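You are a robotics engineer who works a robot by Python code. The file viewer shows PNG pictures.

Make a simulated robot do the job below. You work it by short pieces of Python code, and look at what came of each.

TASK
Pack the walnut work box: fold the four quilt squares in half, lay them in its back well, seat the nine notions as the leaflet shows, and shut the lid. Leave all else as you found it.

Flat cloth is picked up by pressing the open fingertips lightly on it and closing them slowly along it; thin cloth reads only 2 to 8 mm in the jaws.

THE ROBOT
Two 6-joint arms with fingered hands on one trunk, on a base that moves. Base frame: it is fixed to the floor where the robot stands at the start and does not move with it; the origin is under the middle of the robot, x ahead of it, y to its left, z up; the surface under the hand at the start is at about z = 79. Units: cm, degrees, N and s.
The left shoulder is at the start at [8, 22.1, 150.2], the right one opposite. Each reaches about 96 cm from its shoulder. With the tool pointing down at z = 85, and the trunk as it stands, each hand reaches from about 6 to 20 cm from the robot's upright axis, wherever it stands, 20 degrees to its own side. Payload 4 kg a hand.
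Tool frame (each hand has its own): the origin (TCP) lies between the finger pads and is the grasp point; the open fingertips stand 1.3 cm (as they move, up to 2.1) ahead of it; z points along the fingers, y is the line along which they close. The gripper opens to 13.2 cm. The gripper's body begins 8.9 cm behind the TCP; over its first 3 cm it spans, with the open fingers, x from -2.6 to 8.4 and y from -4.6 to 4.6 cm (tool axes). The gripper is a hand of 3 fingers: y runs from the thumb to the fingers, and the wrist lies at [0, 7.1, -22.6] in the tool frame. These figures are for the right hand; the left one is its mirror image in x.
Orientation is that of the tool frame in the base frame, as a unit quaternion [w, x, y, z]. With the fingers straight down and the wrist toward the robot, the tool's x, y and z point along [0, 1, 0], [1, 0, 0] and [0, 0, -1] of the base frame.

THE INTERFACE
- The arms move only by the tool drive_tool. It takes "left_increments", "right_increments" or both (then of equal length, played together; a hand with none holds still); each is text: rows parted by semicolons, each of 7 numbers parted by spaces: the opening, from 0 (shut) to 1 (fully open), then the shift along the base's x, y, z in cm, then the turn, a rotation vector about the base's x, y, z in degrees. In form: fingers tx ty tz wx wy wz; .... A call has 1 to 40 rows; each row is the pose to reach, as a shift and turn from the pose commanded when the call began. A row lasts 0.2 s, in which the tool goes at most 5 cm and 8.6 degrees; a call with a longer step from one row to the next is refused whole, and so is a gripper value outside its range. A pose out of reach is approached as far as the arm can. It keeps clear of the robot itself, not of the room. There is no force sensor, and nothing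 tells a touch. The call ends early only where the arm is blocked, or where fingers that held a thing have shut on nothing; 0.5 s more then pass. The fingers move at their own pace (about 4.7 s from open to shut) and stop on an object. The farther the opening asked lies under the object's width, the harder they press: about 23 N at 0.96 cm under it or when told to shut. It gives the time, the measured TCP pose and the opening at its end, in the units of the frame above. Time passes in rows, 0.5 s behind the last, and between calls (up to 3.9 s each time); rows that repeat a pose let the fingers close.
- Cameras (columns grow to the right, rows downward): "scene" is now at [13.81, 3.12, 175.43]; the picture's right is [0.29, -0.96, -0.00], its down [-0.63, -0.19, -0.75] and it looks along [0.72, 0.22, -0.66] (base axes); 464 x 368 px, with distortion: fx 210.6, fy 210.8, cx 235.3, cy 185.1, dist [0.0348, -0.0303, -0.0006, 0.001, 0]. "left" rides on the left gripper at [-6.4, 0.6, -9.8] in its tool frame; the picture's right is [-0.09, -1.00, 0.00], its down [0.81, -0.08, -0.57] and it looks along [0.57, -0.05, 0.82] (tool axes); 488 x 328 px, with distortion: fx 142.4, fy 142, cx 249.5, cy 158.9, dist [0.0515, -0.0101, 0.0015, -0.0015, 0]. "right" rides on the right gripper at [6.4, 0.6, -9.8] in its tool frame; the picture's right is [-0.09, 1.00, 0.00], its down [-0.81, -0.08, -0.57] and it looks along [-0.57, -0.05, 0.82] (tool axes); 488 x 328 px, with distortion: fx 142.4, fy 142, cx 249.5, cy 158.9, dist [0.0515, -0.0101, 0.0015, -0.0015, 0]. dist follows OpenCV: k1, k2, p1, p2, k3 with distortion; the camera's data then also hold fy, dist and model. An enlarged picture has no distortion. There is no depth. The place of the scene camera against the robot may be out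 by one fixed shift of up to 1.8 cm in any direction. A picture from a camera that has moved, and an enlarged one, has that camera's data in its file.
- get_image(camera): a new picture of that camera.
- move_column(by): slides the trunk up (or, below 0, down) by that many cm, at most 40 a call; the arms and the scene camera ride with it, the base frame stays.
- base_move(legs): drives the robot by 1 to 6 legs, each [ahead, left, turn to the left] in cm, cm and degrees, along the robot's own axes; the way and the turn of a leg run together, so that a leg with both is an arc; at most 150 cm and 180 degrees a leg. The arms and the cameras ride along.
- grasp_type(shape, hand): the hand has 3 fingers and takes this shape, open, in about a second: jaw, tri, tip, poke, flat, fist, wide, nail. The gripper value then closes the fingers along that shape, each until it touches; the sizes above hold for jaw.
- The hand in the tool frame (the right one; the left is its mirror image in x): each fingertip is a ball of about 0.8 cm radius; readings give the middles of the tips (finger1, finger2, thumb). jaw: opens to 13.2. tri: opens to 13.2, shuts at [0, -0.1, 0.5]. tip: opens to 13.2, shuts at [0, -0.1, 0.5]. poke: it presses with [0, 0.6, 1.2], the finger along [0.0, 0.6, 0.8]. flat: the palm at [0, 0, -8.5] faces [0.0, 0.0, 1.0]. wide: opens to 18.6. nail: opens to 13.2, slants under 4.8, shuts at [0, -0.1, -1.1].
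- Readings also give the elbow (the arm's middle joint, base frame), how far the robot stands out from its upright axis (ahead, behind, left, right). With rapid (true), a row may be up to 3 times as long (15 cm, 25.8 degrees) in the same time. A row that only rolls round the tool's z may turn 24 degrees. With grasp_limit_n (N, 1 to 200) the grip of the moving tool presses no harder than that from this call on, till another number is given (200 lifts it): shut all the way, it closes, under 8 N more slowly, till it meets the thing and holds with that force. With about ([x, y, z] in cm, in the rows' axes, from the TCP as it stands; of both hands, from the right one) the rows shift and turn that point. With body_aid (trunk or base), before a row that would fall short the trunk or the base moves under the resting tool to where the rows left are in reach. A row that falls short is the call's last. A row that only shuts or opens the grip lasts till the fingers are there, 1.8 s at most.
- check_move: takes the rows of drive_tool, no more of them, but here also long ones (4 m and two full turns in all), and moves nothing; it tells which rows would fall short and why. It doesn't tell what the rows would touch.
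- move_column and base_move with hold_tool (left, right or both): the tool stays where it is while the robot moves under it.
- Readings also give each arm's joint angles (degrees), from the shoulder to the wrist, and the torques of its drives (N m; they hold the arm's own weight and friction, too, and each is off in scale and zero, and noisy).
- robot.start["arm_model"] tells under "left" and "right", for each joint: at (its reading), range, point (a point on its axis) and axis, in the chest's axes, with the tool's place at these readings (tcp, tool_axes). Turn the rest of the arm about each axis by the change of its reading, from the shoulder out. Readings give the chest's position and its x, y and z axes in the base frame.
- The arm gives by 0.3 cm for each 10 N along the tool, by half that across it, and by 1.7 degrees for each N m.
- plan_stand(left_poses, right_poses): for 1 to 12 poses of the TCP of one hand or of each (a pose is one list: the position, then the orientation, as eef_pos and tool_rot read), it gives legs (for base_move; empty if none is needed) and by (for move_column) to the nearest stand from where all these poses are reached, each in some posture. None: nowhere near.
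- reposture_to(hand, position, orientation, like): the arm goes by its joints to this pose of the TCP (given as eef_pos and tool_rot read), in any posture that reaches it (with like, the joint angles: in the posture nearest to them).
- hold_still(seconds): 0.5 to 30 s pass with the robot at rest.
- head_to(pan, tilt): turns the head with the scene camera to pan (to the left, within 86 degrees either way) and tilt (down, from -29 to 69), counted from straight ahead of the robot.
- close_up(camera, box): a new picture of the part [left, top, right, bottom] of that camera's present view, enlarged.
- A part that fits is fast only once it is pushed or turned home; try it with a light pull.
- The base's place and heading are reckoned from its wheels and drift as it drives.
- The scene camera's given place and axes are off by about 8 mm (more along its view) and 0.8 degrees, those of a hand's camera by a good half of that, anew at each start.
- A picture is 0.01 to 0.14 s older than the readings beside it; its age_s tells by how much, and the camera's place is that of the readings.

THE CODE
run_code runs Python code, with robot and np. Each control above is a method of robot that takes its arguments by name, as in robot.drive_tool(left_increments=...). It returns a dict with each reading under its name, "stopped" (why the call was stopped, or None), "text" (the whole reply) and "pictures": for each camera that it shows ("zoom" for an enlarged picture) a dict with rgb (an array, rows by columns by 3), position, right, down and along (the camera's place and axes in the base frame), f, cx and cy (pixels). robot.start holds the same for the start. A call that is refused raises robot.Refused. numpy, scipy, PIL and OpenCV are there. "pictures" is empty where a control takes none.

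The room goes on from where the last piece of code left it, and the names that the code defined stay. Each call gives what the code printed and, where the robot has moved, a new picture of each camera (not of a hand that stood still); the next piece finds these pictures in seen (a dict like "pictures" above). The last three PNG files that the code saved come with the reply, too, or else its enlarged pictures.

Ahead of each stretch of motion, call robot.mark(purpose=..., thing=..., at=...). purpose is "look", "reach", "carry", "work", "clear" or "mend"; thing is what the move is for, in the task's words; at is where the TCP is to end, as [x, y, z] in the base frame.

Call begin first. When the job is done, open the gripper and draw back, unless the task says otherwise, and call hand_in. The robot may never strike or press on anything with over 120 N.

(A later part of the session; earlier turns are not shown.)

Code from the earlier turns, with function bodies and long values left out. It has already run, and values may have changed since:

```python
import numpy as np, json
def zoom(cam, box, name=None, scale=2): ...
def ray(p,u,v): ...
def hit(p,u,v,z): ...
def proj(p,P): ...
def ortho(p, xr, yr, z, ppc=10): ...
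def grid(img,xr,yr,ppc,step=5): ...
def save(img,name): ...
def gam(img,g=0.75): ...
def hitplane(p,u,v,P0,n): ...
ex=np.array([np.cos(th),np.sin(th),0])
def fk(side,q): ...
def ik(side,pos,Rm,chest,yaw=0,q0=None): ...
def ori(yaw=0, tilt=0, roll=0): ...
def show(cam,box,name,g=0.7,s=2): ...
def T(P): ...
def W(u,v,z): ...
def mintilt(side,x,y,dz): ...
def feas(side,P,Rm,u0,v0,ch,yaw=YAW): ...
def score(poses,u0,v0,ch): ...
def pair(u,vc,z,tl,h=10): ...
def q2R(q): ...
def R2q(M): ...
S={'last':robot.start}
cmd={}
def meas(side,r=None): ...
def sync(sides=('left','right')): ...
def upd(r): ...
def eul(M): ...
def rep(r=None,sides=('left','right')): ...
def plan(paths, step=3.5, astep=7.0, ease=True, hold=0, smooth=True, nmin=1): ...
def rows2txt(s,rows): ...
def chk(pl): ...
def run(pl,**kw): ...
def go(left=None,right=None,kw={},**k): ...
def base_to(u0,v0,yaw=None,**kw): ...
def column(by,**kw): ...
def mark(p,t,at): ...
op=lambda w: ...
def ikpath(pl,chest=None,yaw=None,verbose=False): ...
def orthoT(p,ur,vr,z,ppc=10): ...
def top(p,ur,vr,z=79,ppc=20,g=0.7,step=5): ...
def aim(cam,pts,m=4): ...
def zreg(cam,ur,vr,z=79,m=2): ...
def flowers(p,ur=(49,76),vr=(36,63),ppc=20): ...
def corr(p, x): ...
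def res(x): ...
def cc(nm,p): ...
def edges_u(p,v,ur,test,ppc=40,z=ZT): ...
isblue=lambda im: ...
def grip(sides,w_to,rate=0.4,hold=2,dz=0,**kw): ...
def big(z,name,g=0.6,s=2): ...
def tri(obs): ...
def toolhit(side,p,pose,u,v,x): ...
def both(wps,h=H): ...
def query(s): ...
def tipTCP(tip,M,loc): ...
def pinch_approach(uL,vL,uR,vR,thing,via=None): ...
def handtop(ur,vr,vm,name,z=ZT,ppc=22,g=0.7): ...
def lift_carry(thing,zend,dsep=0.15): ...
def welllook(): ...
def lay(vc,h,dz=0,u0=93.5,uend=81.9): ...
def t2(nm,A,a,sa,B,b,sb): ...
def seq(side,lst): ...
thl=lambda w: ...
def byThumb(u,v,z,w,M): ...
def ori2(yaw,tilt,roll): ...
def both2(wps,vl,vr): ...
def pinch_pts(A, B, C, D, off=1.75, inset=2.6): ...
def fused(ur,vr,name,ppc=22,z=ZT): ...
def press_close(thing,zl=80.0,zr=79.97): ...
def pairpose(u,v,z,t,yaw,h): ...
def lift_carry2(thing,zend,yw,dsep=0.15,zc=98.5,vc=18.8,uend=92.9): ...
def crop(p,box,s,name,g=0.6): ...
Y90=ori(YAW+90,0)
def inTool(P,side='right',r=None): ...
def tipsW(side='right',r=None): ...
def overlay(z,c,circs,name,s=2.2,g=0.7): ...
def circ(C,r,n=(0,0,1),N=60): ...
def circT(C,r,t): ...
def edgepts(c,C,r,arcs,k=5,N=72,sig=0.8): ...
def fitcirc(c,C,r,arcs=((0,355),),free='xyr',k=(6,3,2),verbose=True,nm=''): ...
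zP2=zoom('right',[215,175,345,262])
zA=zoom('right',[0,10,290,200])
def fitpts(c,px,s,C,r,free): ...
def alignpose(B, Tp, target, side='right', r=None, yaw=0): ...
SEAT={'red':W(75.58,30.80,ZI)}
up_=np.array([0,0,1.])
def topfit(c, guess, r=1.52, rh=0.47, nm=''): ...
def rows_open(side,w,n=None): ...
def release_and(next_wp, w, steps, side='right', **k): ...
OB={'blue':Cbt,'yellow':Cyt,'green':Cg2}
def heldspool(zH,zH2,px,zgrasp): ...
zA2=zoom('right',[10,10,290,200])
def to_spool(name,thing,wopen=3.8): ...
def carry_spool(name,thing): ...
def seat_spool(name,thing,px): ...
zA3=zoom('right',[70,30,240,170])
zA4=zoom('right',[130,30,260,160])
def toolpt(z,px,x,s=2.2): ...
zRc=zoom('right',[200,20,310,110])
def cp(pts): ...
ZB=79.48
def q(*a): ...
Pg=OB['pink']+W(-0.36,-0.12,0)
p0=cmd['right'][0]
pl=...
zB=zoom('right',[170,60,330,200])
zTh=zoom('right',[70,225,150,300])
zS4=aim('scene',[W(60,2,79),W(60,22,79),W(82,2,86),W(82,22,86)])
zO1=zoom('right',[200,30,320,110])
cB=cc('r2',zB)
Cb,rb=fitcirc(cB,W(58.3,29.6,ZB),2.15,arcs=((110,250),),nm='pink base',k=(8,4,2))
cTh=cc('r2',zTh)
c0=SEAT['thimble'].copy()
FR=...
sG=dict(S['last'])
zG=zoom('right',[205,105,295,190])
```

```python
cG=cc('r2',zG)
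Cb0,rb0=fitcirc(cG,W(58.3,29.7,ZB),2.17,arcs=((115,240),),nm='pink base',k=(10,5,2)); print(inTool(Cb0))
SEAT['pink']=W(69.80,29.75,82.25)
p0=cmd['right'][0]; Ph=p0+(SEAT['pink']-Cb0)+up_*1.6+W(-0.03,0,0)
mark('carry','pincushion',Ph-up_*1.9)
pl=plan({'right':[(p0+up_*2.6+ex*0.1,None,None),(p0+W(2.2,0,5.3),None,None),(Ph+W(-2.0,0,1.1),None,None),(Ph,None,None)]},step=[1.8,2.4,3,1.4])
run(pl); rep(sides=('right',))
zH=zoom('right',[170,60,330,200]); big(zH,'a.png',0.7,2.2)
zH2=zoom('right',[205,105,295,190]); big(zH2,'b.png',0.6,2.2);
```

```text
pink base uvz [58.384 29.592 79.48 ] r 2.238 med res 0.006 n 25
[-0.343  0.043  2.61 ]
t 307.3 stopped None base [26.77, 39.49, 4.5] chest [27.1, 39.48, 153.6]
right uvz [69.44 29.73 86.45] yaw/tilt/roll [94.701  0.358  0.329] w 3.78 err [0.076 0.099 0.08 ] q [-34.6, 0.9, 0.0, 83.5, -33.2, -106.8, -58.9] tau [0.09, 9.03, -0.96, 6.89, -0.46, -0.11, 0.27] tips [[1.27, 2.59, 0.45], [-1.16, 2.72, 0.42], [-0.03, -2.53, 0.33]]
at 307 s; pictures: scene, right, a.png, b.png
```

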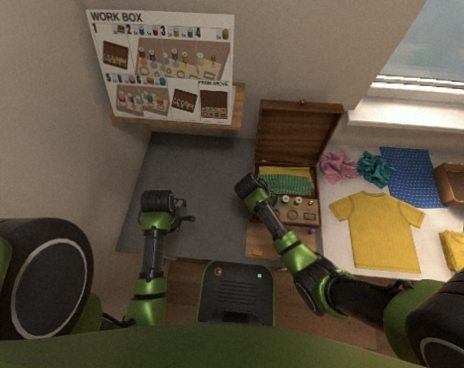

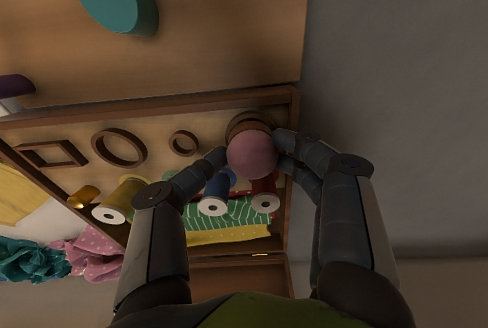

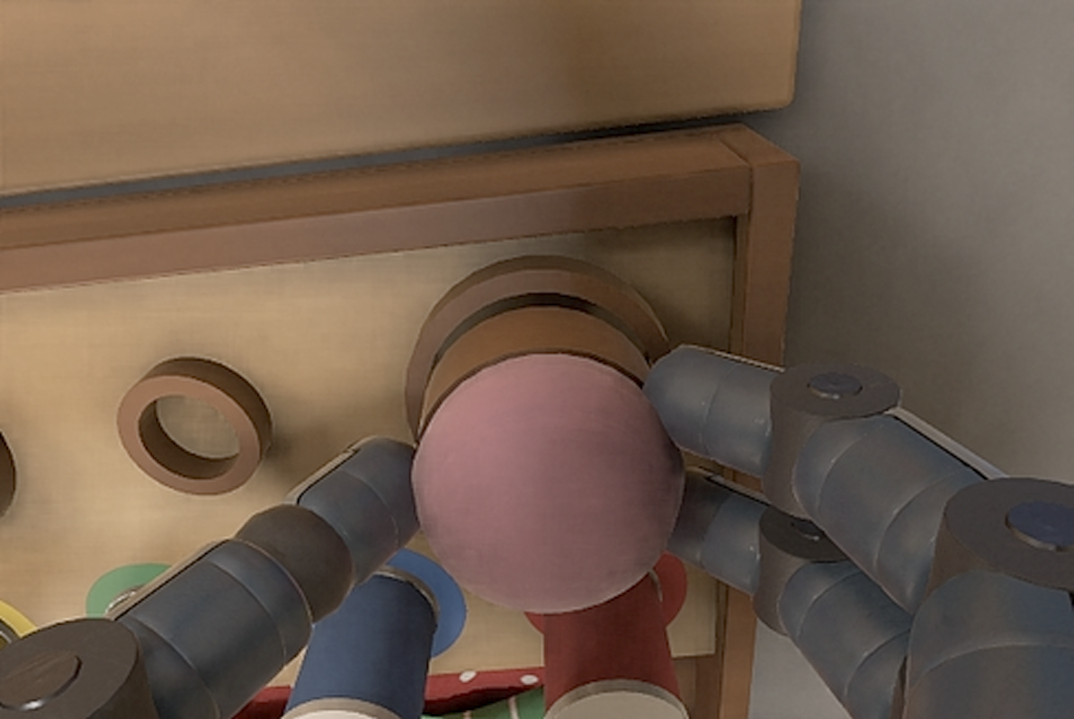

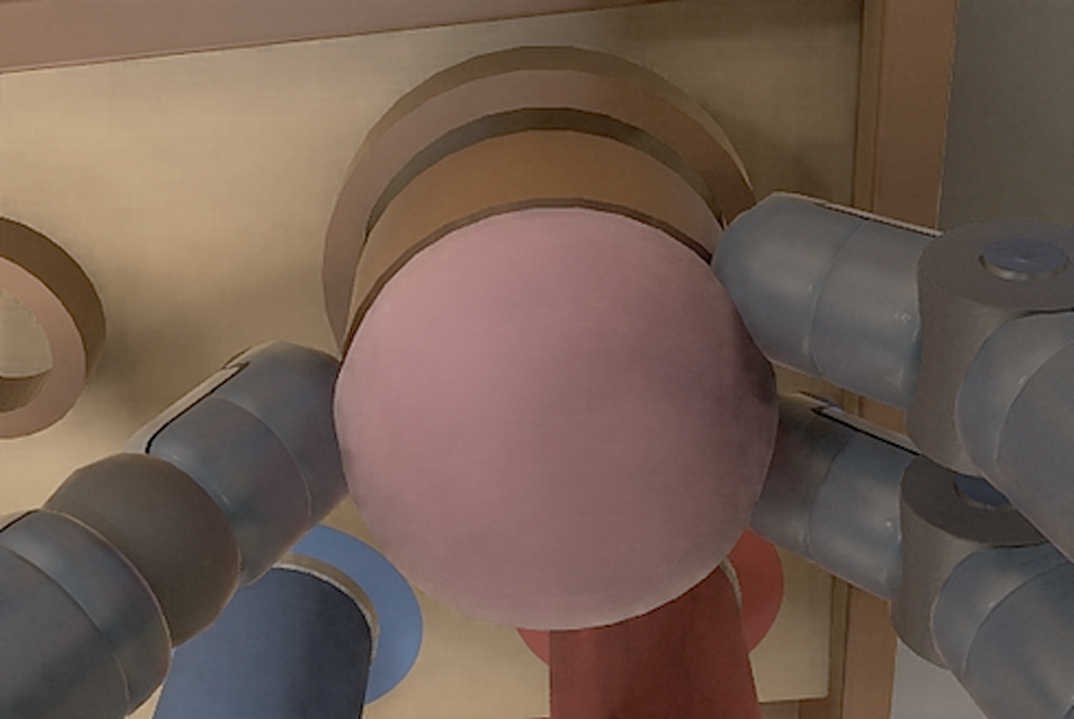

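```python
cH2=cc('r2',zH2); dz=meas('right')[0][2]-meas('right',sG)[0][2]; ZR=83.08
pin=[(365,235),(385,188),(425,145),(480,117),(545,107),(610,117),(665,145),(703,183),(722,222)]
pout=[(322,275),(340,205),(385,140),(450,92),(540,69),(620,82),(690,125),(738,185)]
pb=[(360,265),(378,218),(420,172),(480,140),(548,128),(615,139),(670,170),(708,208),(722,232)]
pt_=[(343,350),(370,295),(420,245),(485,210),(560,199),(625,208),(680,231),(712,255)]
Cr,rr=fitpts(cH2,pin,2.2,W(69.8,29.75,ZR),2.3,'xyr'); Cr,rr=fitpts(cH2,pin,2.2,W(69.8,29.75,ZR),2.29,'xy')
fitpts(cH2,pout,2.2,W(69.8,29.75,ZR),2.69,'xyr')
Cb,rb=fitpts(cH2,pb,2.2,W(69.8,29.75,ZB+dz),2.17,'xyr'); Cb,rb=fitpts(cH2,pb,2.2,W(69.8,29.75,ZB+dz),2.19,'xy')
Ct,rt=fitpts(cH2,pt_,2.2,W(69.8,29.75,ZB+dz+1.7),2.19,'xyz')
# free-standing reference
fitpts(cB,[(413,430),(440,392),(485,360),(545,348),(600,360),(645,395),(668,432)],2.2,W(58.315,29.556,81.2),2.19,'z')
zSm=zoom('right',[160,120,210,165]); 
Cs,rs=fitcirc(cc('r2',zSm),W(69.83,22.55,ZR),1.0,nm='small inner',k=(14,6,3)); fitcirc(cc('r2',zSm),W(69.83,22.55,ZR),1.39,arcs=((-130,10),),nm='small outer',k=(14,6,3))
Ci,ri=fitcirc(cc('r2',zA),W(69.8,29.75,ZR),2.3,nm='big inner A',k=(4,2));
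overlay(zH2,cH2,[(circ(Cr,rr),(0,255,0)),(circ(Cb,rb),(0,255,255)),(circ(Ct,rt),(255,255,0))],'a.png',g=0.6);
```

```text
[69.782 29.781 83.08 ] 2.251 res [-0.01   0.006  0.012  0.001 -0.01  -0.007  0.001  0.01  -0.003]
[69.831 29.777 83.08 ] 2.29 res [-0.032 -0.003  0.014  0.009  0.001  0.001  0.001 -0.    -0.023]
[69.778 29.755 83.08 ] 2.624 res [ 0.041 -0.026 -0.044 -0.004  0.036  0.028 -0.012 -0.018]
[69.707 29.792 83.84 ] 2.195 res [-0.005  0.008 -0.002 -0.006  0.005  0.006 -0.011  0.001  0.003]
[69.701 29.792 83.84 ] 2.19 res [-0.002  0.009 -0.002 -0.007  0.004  0.005 -0.011  0.003  0.006]
[69.641 29.885 85.896] 2.19 res [ 0.013 -0.012 -0.017  0.01   0.009  0.004  0.001 -0.009]
[58.315 29.556 81.288] 2.19 res [ 0.044 -0.019 -0.002  0.014  0.008 -0.024  0.016]
small inner uvz [69.888 22.562 83.08 ] r 0.993 med res 0.003 n 71
small outer uvz [69.889 22.559 83.08 ] r 1.4 med res 0.002 n 28
big inner A uvz [69.787 29.728 83.08 ] r 2.278 med res 0.012 n 71
at 307 s; pictures: a.png
```

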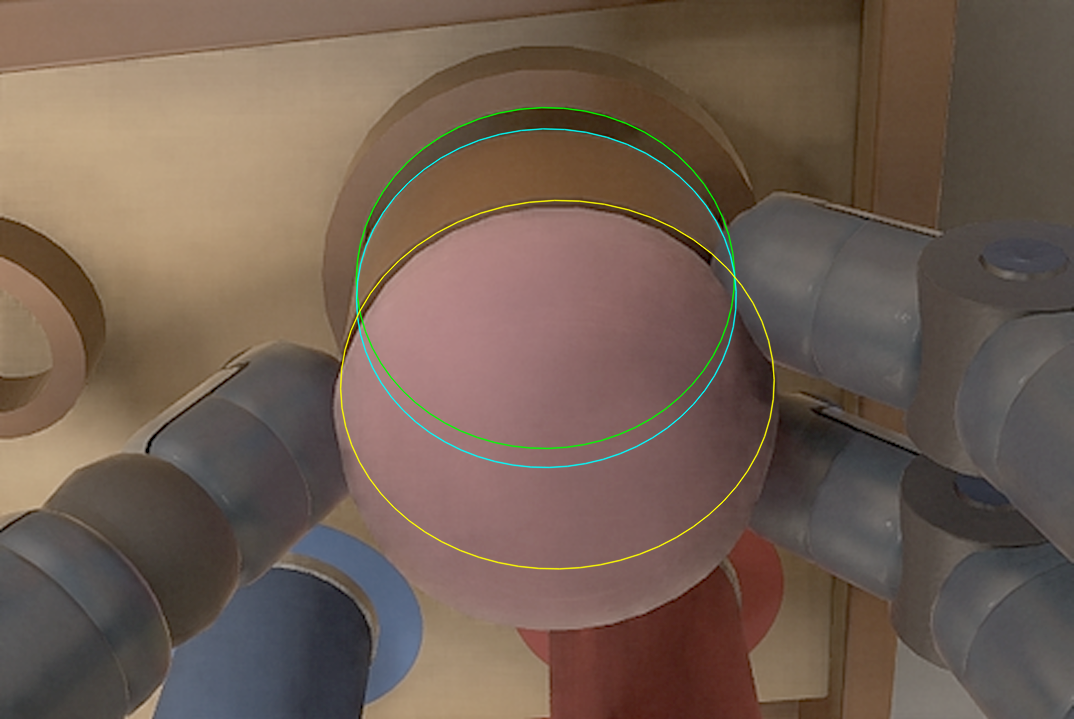

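```python
SEAT['pink']=W(69.82,29.765,82.25)
Ct=Cb+W(0.015,0.082,1.81)
Ps,Ms=alignpose(Cb,Ct,SEAT['pink']); print(T(Ps-cmd['right'][0]),eul(Ms))
mark('carry','pincushion',Ps-up_*0.4)
pl=plan({'right':[(Ps+up_*1.2,Ms,None),(Ps+up_*0.5,None,None),(Ps-up_*0.4,None,None)]},step=[0.45,0.36,0.46],smooth=False,ease=False)
run(pl); rep(sides=('right',)); print('rise over grasp height',meas('right')[0][2]-meas('right',sG)[0][2])
z6=zoom('right',[205,105,295,190]); big(z6,'a.png',0.6,2.2);
```

```text
lean deg 2.64
[ 0.098 -0.145 -1.598] [94.689  2.594 -0.474]
t 308.7 stopped None base [26.77, 39.49, 4.5] chest [26.96, 39.47, 153.62]
right uvz [69.568 29.579 84.78 ] yaw/tilt/roll [94.684  2.724 -0.685] w 3.81 err [0.106 0.095 0.408] q [-33.3, 0.3, 0.0, 81.7, -31.5, -102.2, -57.6] tau [-0.84, 5.73, -0.44, 4.11, 0.07, 0.27, 0.12] tips [[1.17, 2.68, 0.57], [-1.16, 2.72, 0.42], [-0.03, -2.53, 0.33]]
rise over grasp height 2.6899999999999977
at 309 s; pictures: scene, right, a.png
```

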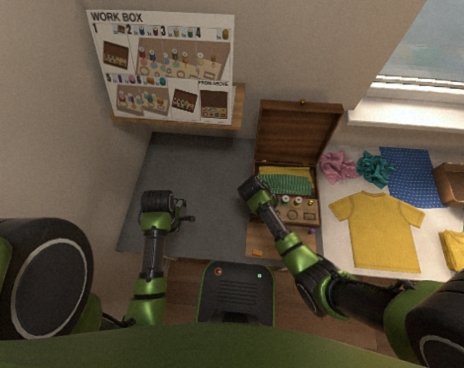

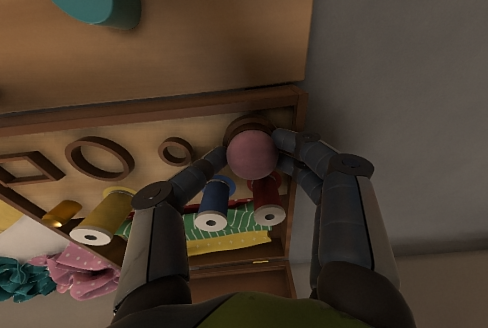

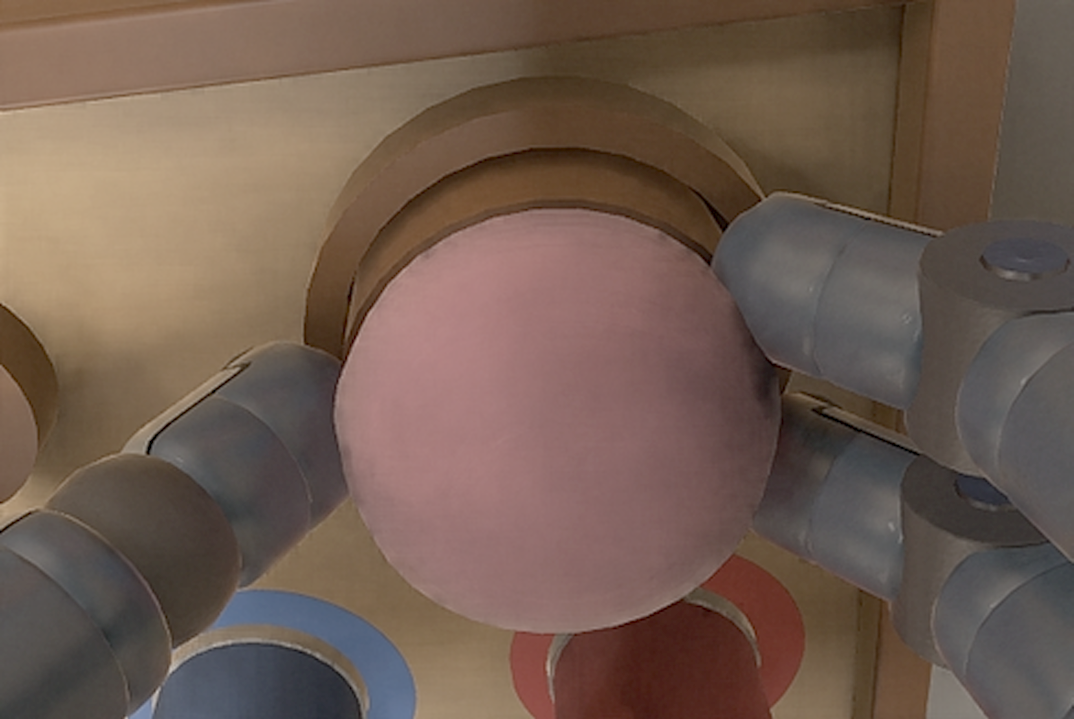

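```python
cP2=cc('r2',zP2)
for px_ in ((170,92),(177,80),(327,92),(322,75),(160,185),(331,190)):
    d=ray(cP2,px_[0]/2.2,px_[1]/2.2); o=np.array(cP2['position']); s_=(63.08-o@ex)/(d@ex); print(px_,T(o+d*s_))
mark('clear','pincushion',cmd['right'][0]+up_*3)
grip(['right'],4.9,rate=1.0,hold=0,dz=0.4); rep(sides=('right',))
OB['purple']=W(63.08,7.84,84.62)
Pg=OB['purple']+W(-0.38,-0.2,0); Pg[2]=83.7
mark('reach','needle case',Pg)
p0=cmd['right'][0]
pl=plan({'right':[(p0+up_*2.6,None,None),(p0+W(-1.0,-2.0,4.0),Y90,None),(W(65,15,88.8),None,op(2.6)),(Pg+W(0.2,0.8,4.2),None,None),(Pg+up_*2.5,None,None),(Pg,None,None)]},step=[1.5,2.5,4,3.5,2,1.3])
print(chk(pl)); run(pl); rep(sides=('right',))
zB=zoom('right',[170,60,330,200]); big(zB,'a.png',0.7,2.2)
zB2=zoom('right',[215,105,295,185]); big(zB2,'b.png',0.6,2.2);
```

```text
(170, 92) [63.08   6.893 82.706]
(177, 80) [63.08   6.963 82.513]
(327, 92) [63.08   8.772 82.894]
(322, 75) [63.08   8.721 82.608]
(160, 185) [63.08   6.894 84.12 ]
(331, 190) [63.08   8.773 84.351]
t 309.7 stopped None base [26.77, 39.49, 4.5] chest [27.08, 39.46, 153.59]
right uvz [69.567 29.569 84.81 ] yaw/tilt/roll [94.689  2.848 -0.461] w 4.7 err [0.106 0.085 0.038] q [-33.3, 0.2, 0.0, 82.0, -31.4, -102.4, -57.8] tau [-0.65, 9.73, -1.14, 6.19, -0.32, -0.3, 0.11] tips [[1.32, 3.17, 0.54], [-1.19, 3.2, 0.55], [0.07, -3.04, 0.31]]
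every row is in reach
right fingertips at the last pose, as now bent (base frame): [[60.4, 15.9, 83.3], [62.8, 16.1, 83.3], [62.2, 9.8, 83.4]]
t 312.6 stopped None base [26.77, 39.49, 4.5] chest [27.02, 39.4, 153.6]
right uvz [62.79   7.671 83.76 ] yaw/tilt/roll [94.815  0.348  0.1  ] w 2.62 err [0.087 0.038 0.06 ] q [0.9, -18.2, 0.0, 97.0, -40.3, -80.7, -83.6] tau [-0.85, 1.98, -0.76, 7.14, -0.56, 0.13, 0.21] tips [[1.18, 2.11, 0.53], [-1.12, 2.08, 0.59], [-0.04, -2.16, 0.41]]
at 313 s; pictures: scene, right, a.png, b.png
```

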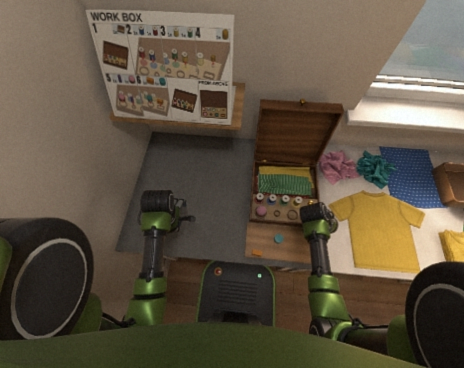

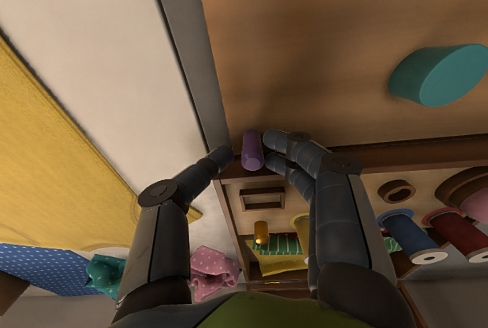

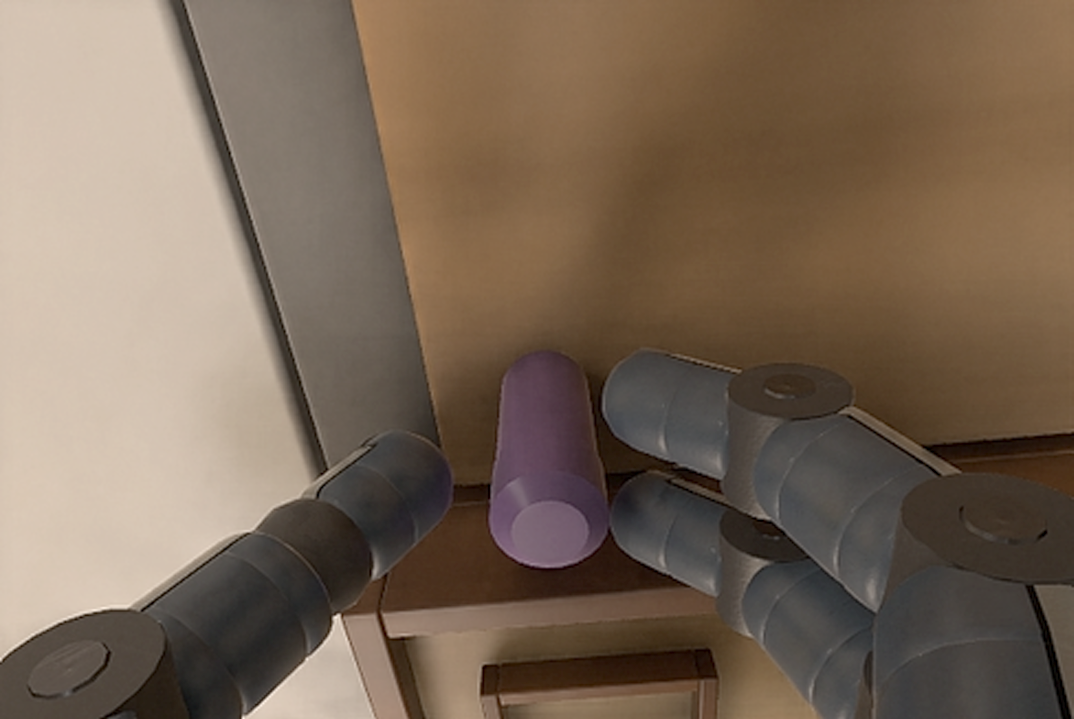

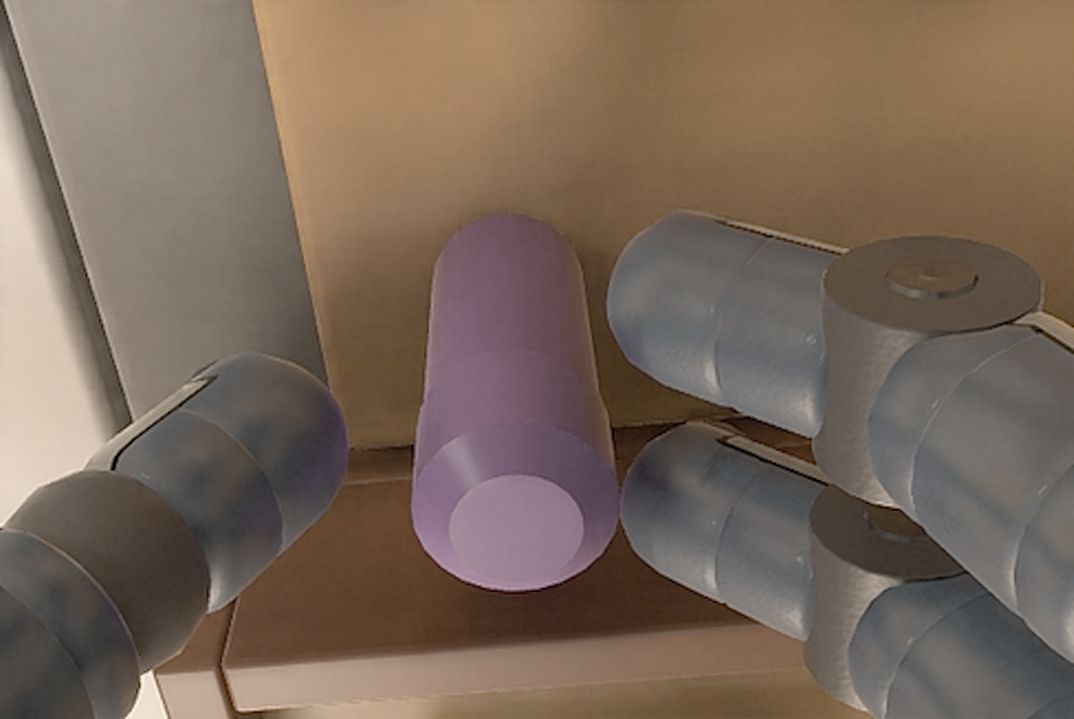

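```python
cB2=cc('r2',zB2)
Ctp,rtp=fitcirc(cB2,W(63.08,7.84,84.62),0.586,nm='top face',k=(10,5,2))
pb0=[(433,275),(443,247),(470,223),(508,214),(545,222),(572,245),(582,270)]
Cb0,rb0=fitpts(cB2,pb0,2.2,W(63.08,7.84,ZB),0.88,'xyr'); Cbz,_=fitpts(cB2,pb0,2.2,Ctp-up_*5.1,0.88,'zr'); print(inTool(Ctp),inTool(Cb0))
grip(['right'],0.5,rate=0.5,hold=1,grasp_limit_n=10); rep(sides=('right',)); sG=dict(S['last'])
SEAT['purple']=W(69.87,22.555,82.25)
p0=cmd['right'][0]; Ph=p0+(SEAT['purple']-Cb0)+up_*1.5+W(-0.05,-0.1,0)
mark('carry','needle case',Ph-up_*1.8)
pl=plan({'right':[(p0+up_*3.0,None,None),(p0+W(0.7,1.6,5.3),None,None),(Ph+W(-1.0,-2.2,1.0),None,None),(Ph,None,None)]},step=[1.8,2.4,3.3,1.4])
run(pl); rep(sides=('right',))
zH=zoom('right',[170,60,330,200]); big(zH,'a.png',0.7,2.2)
zH2=zoom('right',[215,105,295,185]); big(zH2,'b.png',0.6,2.2);
```

```text
top face uvz [63.219  7.788 84.62 ] r 0.633 med res 0.016 n 71
[63.327  7.793 79.48 ] 0.912 res [-0.002  0.004  0.001 -0.006  0.001  0.003 -0.002]
[63.219  7.788 79.699] 0.898 res [-0.014 -0.006 -0.004 -0.005  0.007  0.013  0.008]
[-0.429  0.121 -0.86 ] [-0.545  0.095  4.28 ]
t 314.6 stopped None base [26.77, 39.49, 4.5] chest [27.03, 39.4, 153.6]
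right uvz [62.78   7.672 83.75 ] yaw/tilt/roll [94.815  0.348  0.1  ] w 1.47 err [0.077 0.038 0.05 ] q [0.9, -18.3, 0.0, 97.0, -40.3, -80.7, -83.5] tau [-0.51, 2.01, -0.77, 6.84, -0.37, -0.02, 0.14] tips [[1.26, 1.07, 0.33], [-1.15, 1.47, 0.52], [0.03, -1.41, 0.23]]
t 317.1 stopped None base [26.77, 39.49, 4.5] chest [27.08, 39.45, 153.6]
right uvz [69.327 22.385 88.06 ] yaw/tilt/roll [94.815  0.348  0.1  ] w 1.34 err [0.127 0.094 0.09 ] q [-24.6, -5.3, 0.0, 93.0, -36.7, -103.6, -69.1] tau [-0.32, 7.62, -0.75, 6.43, -0.31, 0.05, 0.29] tips [[1.25, 1.08, 0.32], [-1.15, 1.47, 0.52], [0.03, -1.41, 0.23]]
at 317 s; pictures: scene, right, a.png, b.png
```

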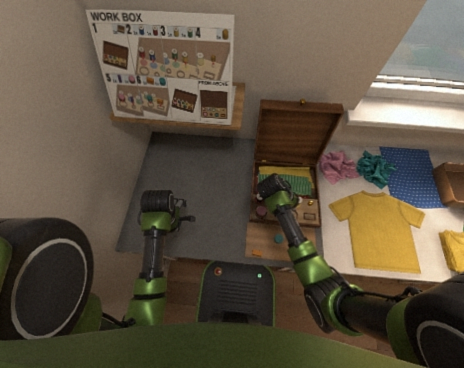

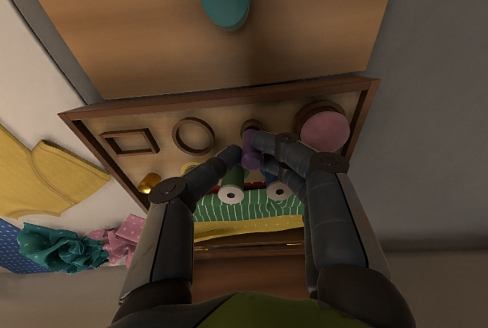

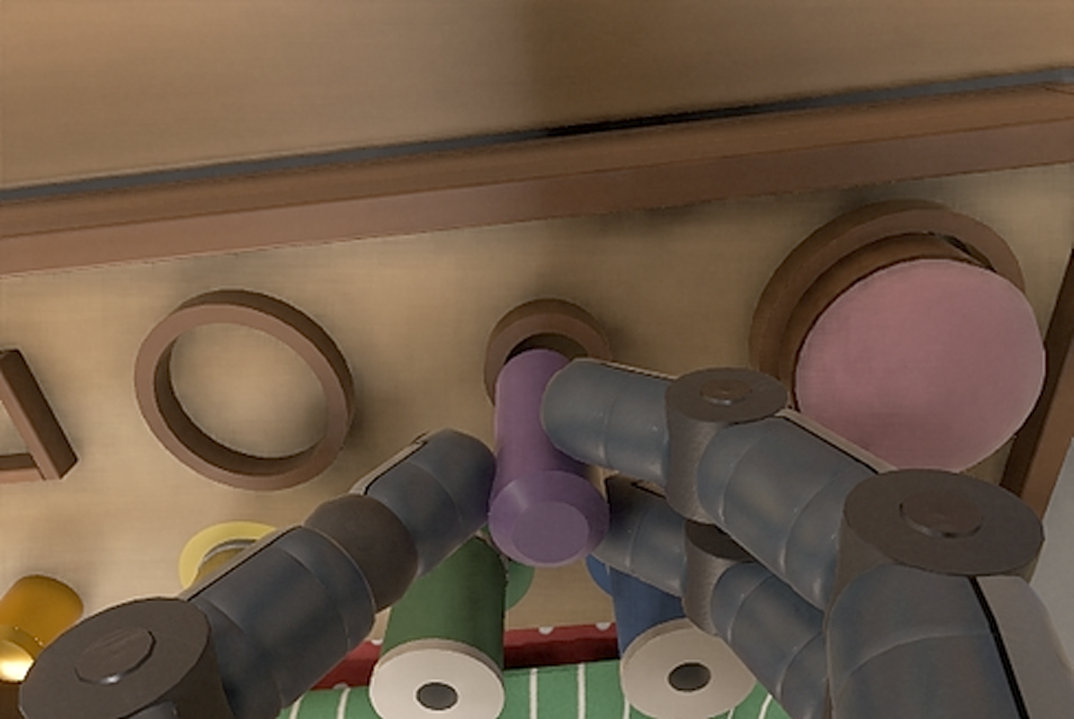

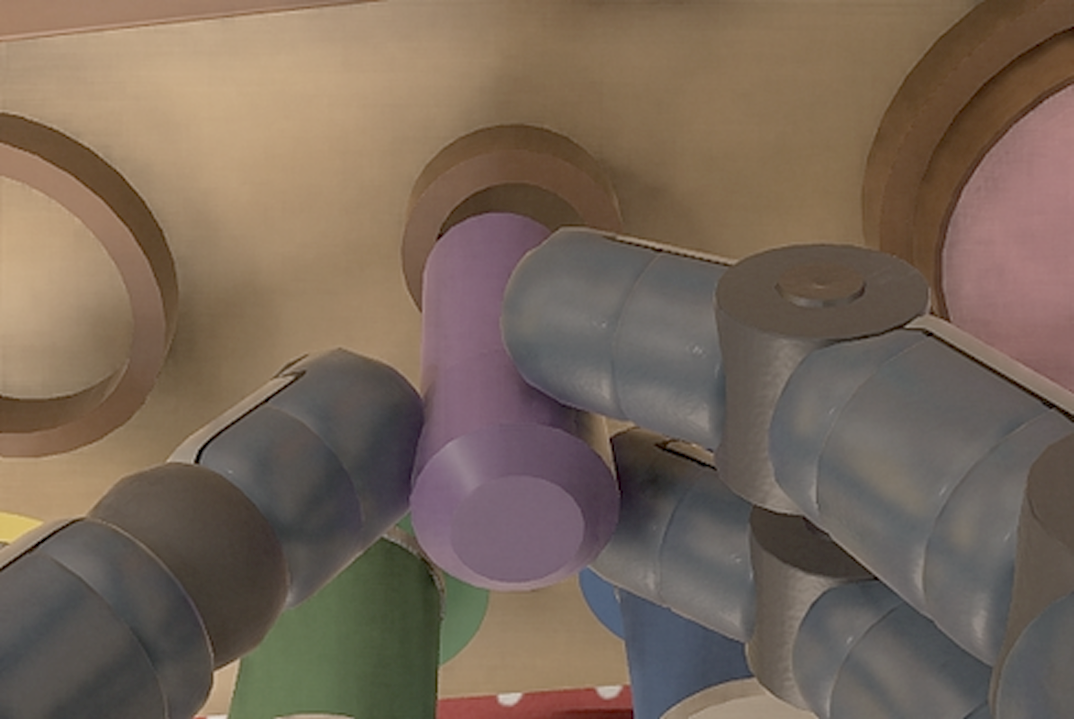

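```python
cH2=cc('r2',zH2); dz=meas('right')[0][2]-83.76
tf0=[(449,528),(462,496),(490,479),(518,475),(552,484),(576,504),(584,528),(572,560),(545,578),(515,581),(482,573),(458,553)]
tf1=[(451,529),(464,497),(492,480),(520,476),(553,485),(577,505),(585,529),(573,560),(546,578),(517,582),(484,574),(460,554)]
A0,r0=fitpts(cB2,tf0,2.2,W(63.1,7.8,84.62),0.586,'xyr')
A0,r0=fitpts(cB2,tf0,2.2,W(63.1,7.8,84.62),0.586,'xyz')
print('board z from spool-style fit'); fitpts(cB2,pb0,2.2,A0-up_*5.1,0.9,'z')
A1,_=fitpts(cH2,tf1,2.2,A0+W(6.6,14.7,dz),0.586,'xy')
pb1=[(423,280),(432,250),(455,225),(480,214),(500,212),(530,218),(552,232)]
B1,_=fitpts(cH2,pb1,2.2,W(69.87,22.55,ZB+dz),0.912,'xy')
print('tool before',inTool(A0,r=sG),inTool(Cb0,r=sG),'now',inTool(A1),inTool(B1))
Cr,_=fitpts(cH2,[(438,238),(452,210),(480,190),(515,183),(550,190),(577,210),(587,227)],2.2,SEAT['purple']+up_*0.83,0.993,'xy')
fitpts(cH2,[(438,238),(452,210),(480,190),(515,183),(550,190),(577,210),(587,227)],2.2,SEAT['purple']+up_*0.83,0.993,'xyr')
Cm,rm=fitcirc(cc('r2',zH),W(69.86,15.77,ZR),1.92,nm='mid inner',k=(5,3,2))
zTl3=zoom('right',[185,0,270,45]);
```

```text
[63.161  7.804 84.62 ] 0.586 res [ 0.007  0.014  0.006 -0.002 -0.015 -0.007  0.001  0.013  0.016 -0.01  -0.014 -0.009]
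[63.165  7.804 84.616] 0.586 res [ 0.007  0.014  0.006 -0.002 -0.015 -0.008  0.001  0.013  0.015 -0.01  -0.015 -0.009]
board z from spool-style fit
[63.165  7.804 79.839] 0.9 res [-0.009  0.002  0.003 -0.003  0.001 -0.002 -0.013]
[69.7   22.523 88.916] 0.586 res [ 0.     0.007  0.001 -0.005 -0.018 -0.011 -0.002  0.005  0.005 -0.008 -0.016 -0.014]
[69.826 22.388 83.78 ] 0.912 res [ 0.003 -0.006  0.     0.004  0.001  0.    -0.003]
tool before [-0.384  0.136 -0.866] [-0.555  0.095  4.27 ] now [-0.371  0.143 -0.855] [-0.506 -0.024  4.279]
[69.846 22.584 83.08 ] 0.993 res [-0.008  0.007  0.001 -0.005  0.001  0.003 -0.005]
[69.838 22.584 83.08 ] 0.987 res [-0.005  0.008  0.    -0.006  0.001  0.005 -0.002]
mid inner uvz [69.879 15.742 83.08 ] r 1.888 med res 0.002 n 71
at 317 s; pictures: 500_zoom.png
```

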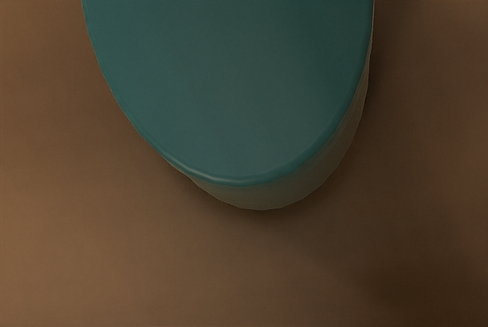

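```python
SEAT['purple']=W(69.855,22.57,82.25)
Cb=W(69.69,22.40,83.78); Ct=W(69.71,22.523,88.916)
Ps,Ms=alignpose(Cb,Ct,SEAT['purple']); print(T(Ps-cmd['right'][0]),eul(Ms))
mark('carry','needle case',Ps-up_*0.35)
pl=plan({'right':[(Ps+up_*1.2,Ms,None),(Ps+up_*0.5,None,None),(Ps-up_*0.35,None,None)]},step=[0.45,0.36,0.46],smooth=False,ease=False)
run(pl); rep(sides=('right',)); print('rise over grasp height',meas('right')[0][2]-meas('right',sG)[0][2])
z6=zoom('right',[215,105,295,185]); big(z6,'a.png',0.6,2.2);
```

```text
lean deg 1.39
[ 0.148  0.068 -1.533] [94.697  1.372 -0.223]
t 318.6 stopped None base [26.76, 39.49, 4.5] chest [26.98, 39.45, 153.61]
right uvz [69.43  22.416 86.37 ] yaw/tilt/roll [94.812  1.827 -0.191] w 1.44 err [0.084 0.054 0.283] q [-23.7, -5.2, 0.0, 90.2, -35.2, -100.2, -67.9] tau [-0.79, 4.23, -0.31, 5.43, 0.0, 0.1, 0.12] tips [[1.18, 1.08, 0.28], [-1.15, 1.47, 0.52], [-0.02, -1.29, 0.3]]
rise over grasp height 2.6200000000000045
at 319 s; pictures: scene, right, a.png
```

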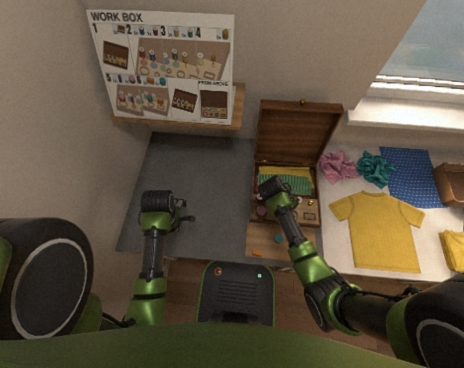

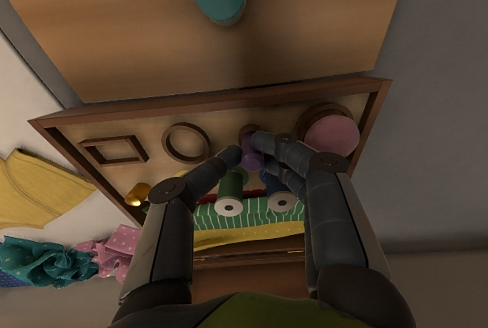

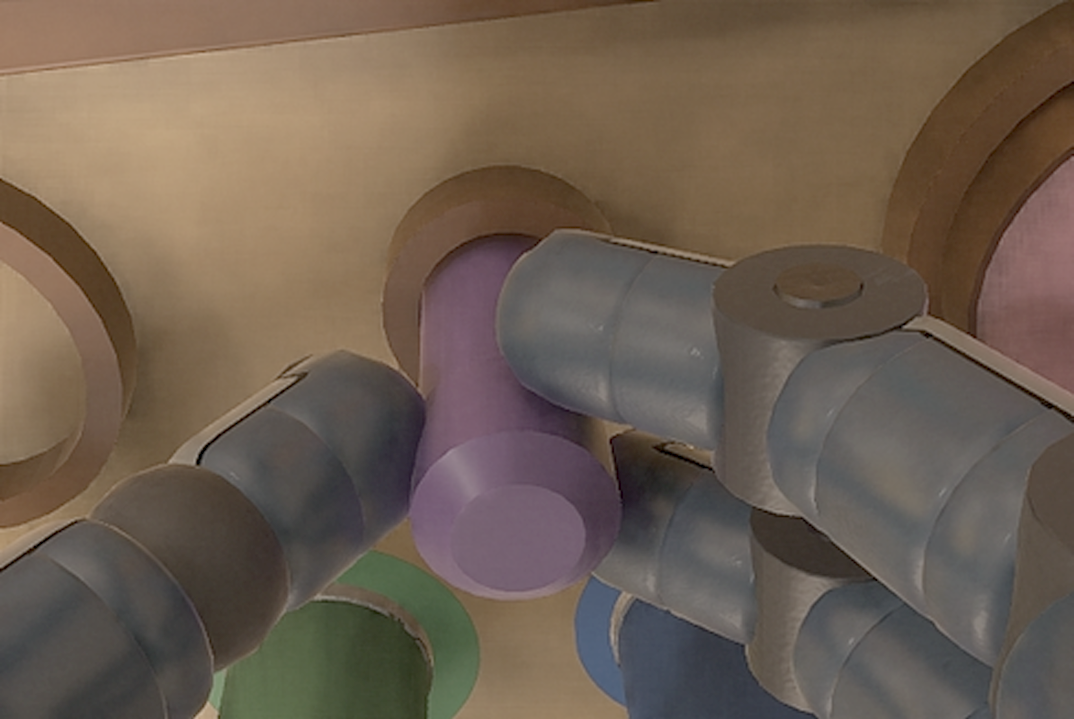

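```python
mark('clear','needle case',cmd['right'][0]+up_*3)
grip(['right'],2.7,rate=2,hold=0,dz=0.2,grasp_limit_n=200); rep(sides=('right',))
OB['teal']=W(59.12,21.53,82.33)
Pg=OB['teal']+W(-0.37,-0.14,0); Pg[2]=81.97
mark('reach','teal tin',Pg)
p0=cmd['right'][0]
pl=plan({'right':[(p0+up_*2.6,None,None),(p0+W(-2.2,-0.1,3.4),Y90,None),(Pg+W(1.6,0.2,5.6),None,op(4.6)),(Pg+up_*2.8,None,None),(Pg,None,None)]},step=[1.4,2.2,3,1.8,1.3])
run(pl); rep(sides=('right',))
zB=zoom('right',[170,60,330,200]); big(zB,'a.png',0.7,2.2)
zB2=zoom('right',[205,105,295,190]); big(zB2,'b.png',0.6,2.2)
zO2=zoom('right',[300,20,440,125]); big(zO2,'c.png',0.6,2.2);
```

```text
t 319.7 stopped None base [26.77, 39.49, 4.6] chest [27.06, 39.44, 153.59]
right uvz [69.39 22.42 86.32] yaw/tilt/roll [94.815  1.837  0.037] w 2.62 err [0.044 0.054 0.033] q [-23.8, -5.2, 0.0, 90.2, -35.2, -100.3, -67.9] tau [-0.22, 7.22, 0.15, 6.72, -0.41, -0.05, 0.22] tips [[1.17, 1.91, 0.36], [-1.16, 2.13, 0.53], [0.06, -2.1, 0.42]]
t 322.6 stopped None base [26.77, 39.49, 4.5] chest [27.02, 39.42, 153.6]
right uvz [58.804 21.434 82.02 ] yaw/tilt/roll [94.7    0.229 -0.009] w 4.61 err [0.05  0.048 0.05 ] q [-33.0, -17.4, 0.0, 93.2, -32.9, -98.6, -55.3] tau [-1.1, 2.58, 0.09, 6.75, -0.39, -0.08, 0.17] tips [[1.25, 3.11, 0.6], [-1.18, 3.06, 0.49], [0.0, -3.16, 0.38]]
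at 323 s; pictures: scene, right, a.png, b.png, c.png
```

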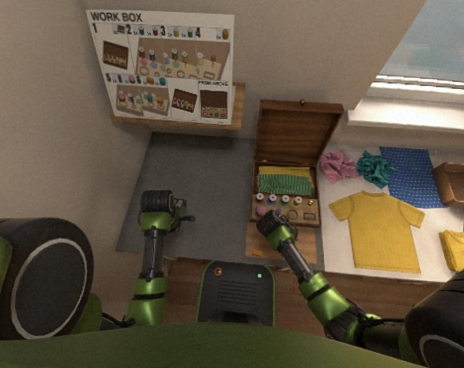

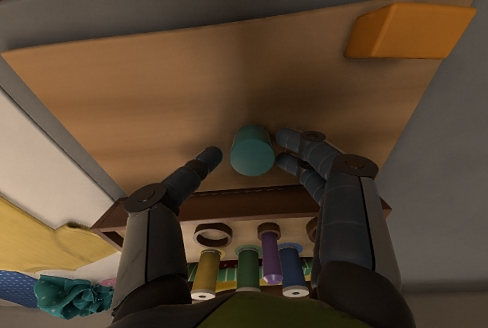

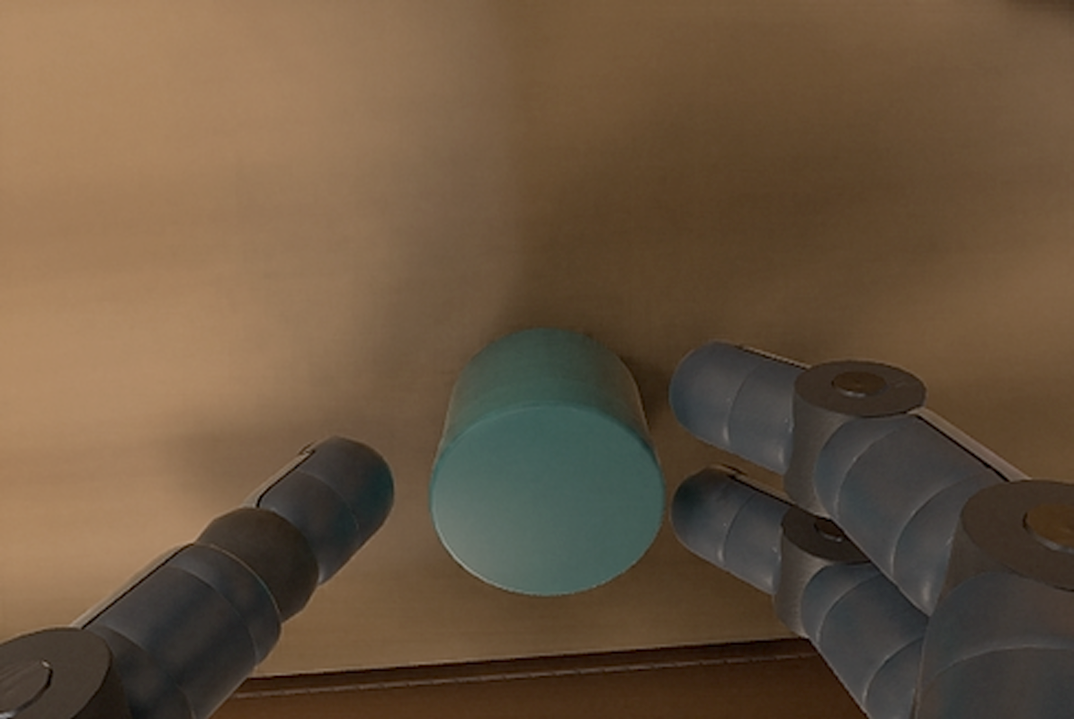

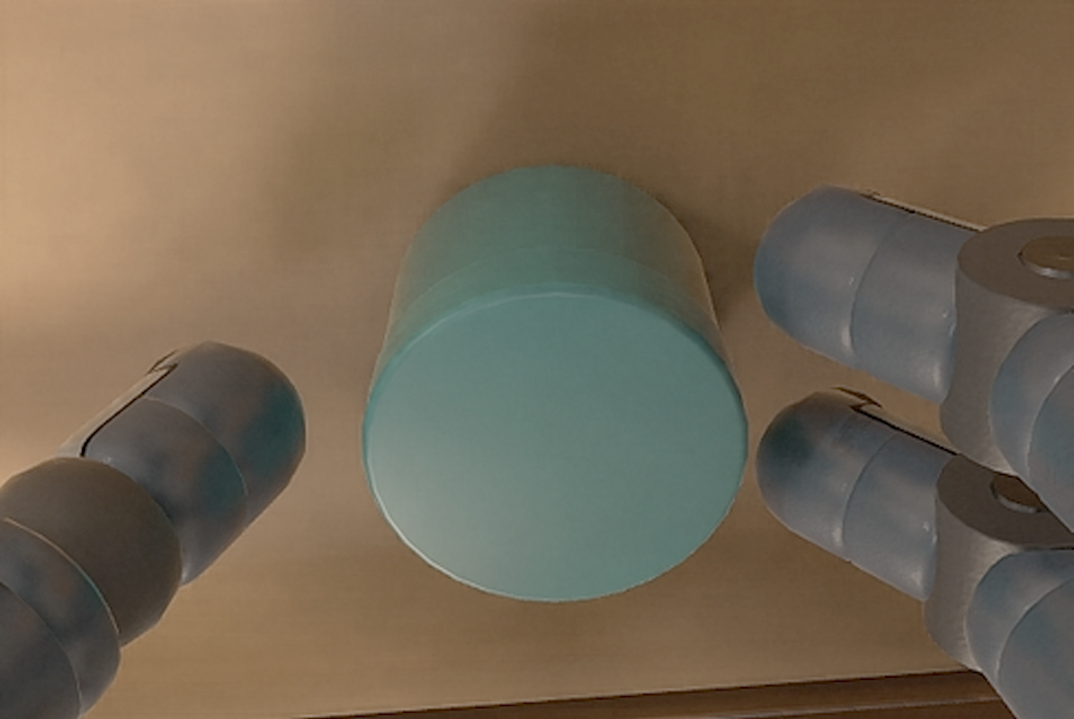

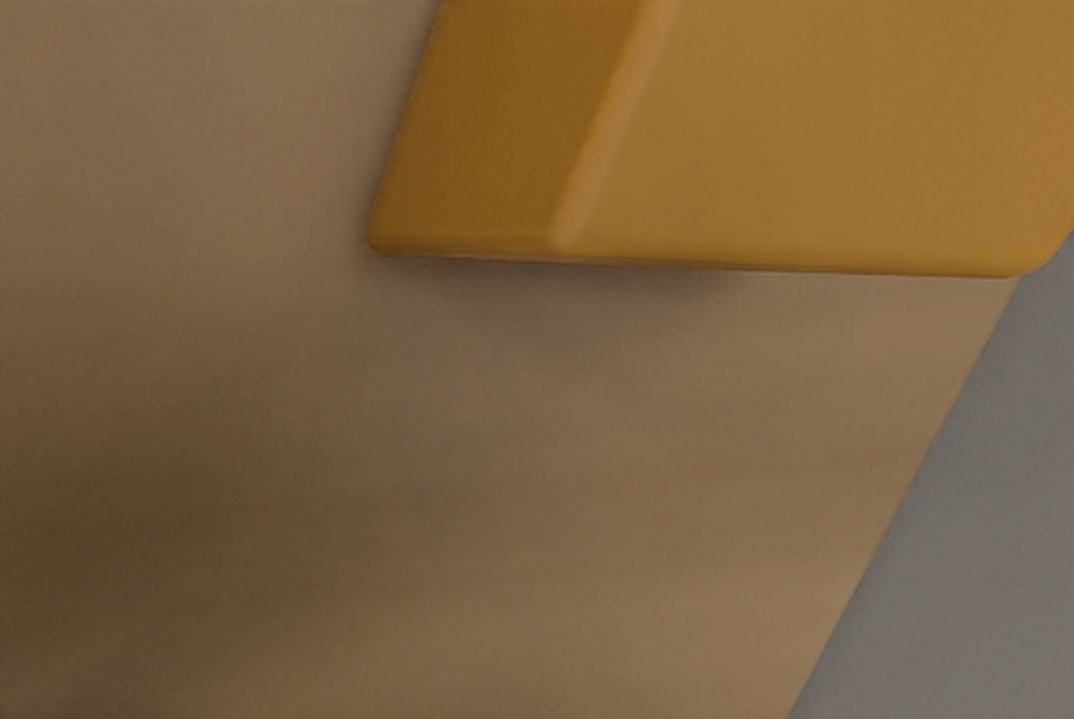

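```python
cB2=cc('r2',zB2)
Ct0,rt0=fitcirc(cB2,OB['teal'],1.83,arcs=((-100,100),),nm='top',k=(10,5,2))
Cb0,rb0=fitcirc(cB2,W(59.12,21.53,ZB),1.8,arcs=((115,245),),nm='base',k=(10,5,2)); print(inTool(Ct0),inTool(Cb0)); s0=dict(S['last'])
zO2=zoom('right',[335,0,488,70])
grip(['right'],2.3,rate=0.5,hold=1); rep(sides=('right',)); sG=dict(S['last'])
SEAT['teal']=W(69.87,15.75,82.25)
p0=cmd['right'][0]; Ph=p0+(SEAT['teal']-Cb0)+up_*1.5+W(-0.03,-0.08,0)
mark('carry','teal tin',Ph-up_*1.9)
pl=plan({'right':[(p0+up_*2.2+W(0.1,-0.2,0),None,None),(p0+W(2.4,-3.4,5.2),None,None),(Ph+W(-2.2,0.1,1.1),None,None),(Ph,None,None)]},step=[1.8,2.8,3.2,1.4])
run(pl); rep(sides=('right',))
zH=zoom('right',[170,60,330,200]); big(zH,'a.png',0.7,2.2)
zH2=zoom('right',[205,105,295,190]); big(zH2,'b.png',0.6,2.2); big(zO2,'c.png',0.6,2.2);
```

```text
top uvz [59.092 21.551 82.33 ] r 1.83 med res 0.007 n 40
base uvz [59.068 21.539 79.48 ] r 1.804 med res 0.004 n 26
[-0.288  0.118 -0.309] [-0.264  0.095  2.54 ]
t 324.5 stopped None base [26.77, 39.49, 4.5] chest [27.02, 39.42, 153.6]
right uvz [58.773 21.426 82.   ] yaw/tilt/roll [94.7    0.229 -0.009] w 3.2 err [0.02  0.038 0.03 ] q [-33.0, -17.4, 0.0, 93.2, -32.9, -98.6, -55.3] tau [-0.79, 2.09, -0.79, 6.2, -0.34, -0.18, 0.13] tips [[1.28, 2.18, 0.51], [-1.16, 2.36, 0.5], [-0.01, -2.18, 0.3]]
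t 326.7 stopped None base [26.77, 39.49, 4.5] chest [27.07, 39.43, 153.6]
right uvz [69.569 15.562 86.26 ] yaw/tilt/roll [94.701  0.234  0.105] w 3.17 err [0.044 0.045 0.02 ] q [-13.5, -7.9, 0.0, 92.4, -38.6, -94.3, -76.2] tau [-0.71, 6.04, -1.31, 6.58, -0.61, -0.03, 0.22] tips [[1.28, 2.18, 0.51], [-1.16, 2.36, 0.5], [-0.01, -2.18, 0.3]]
at 327 s; pictures: scene, right, a.png, b.png, c.png
```

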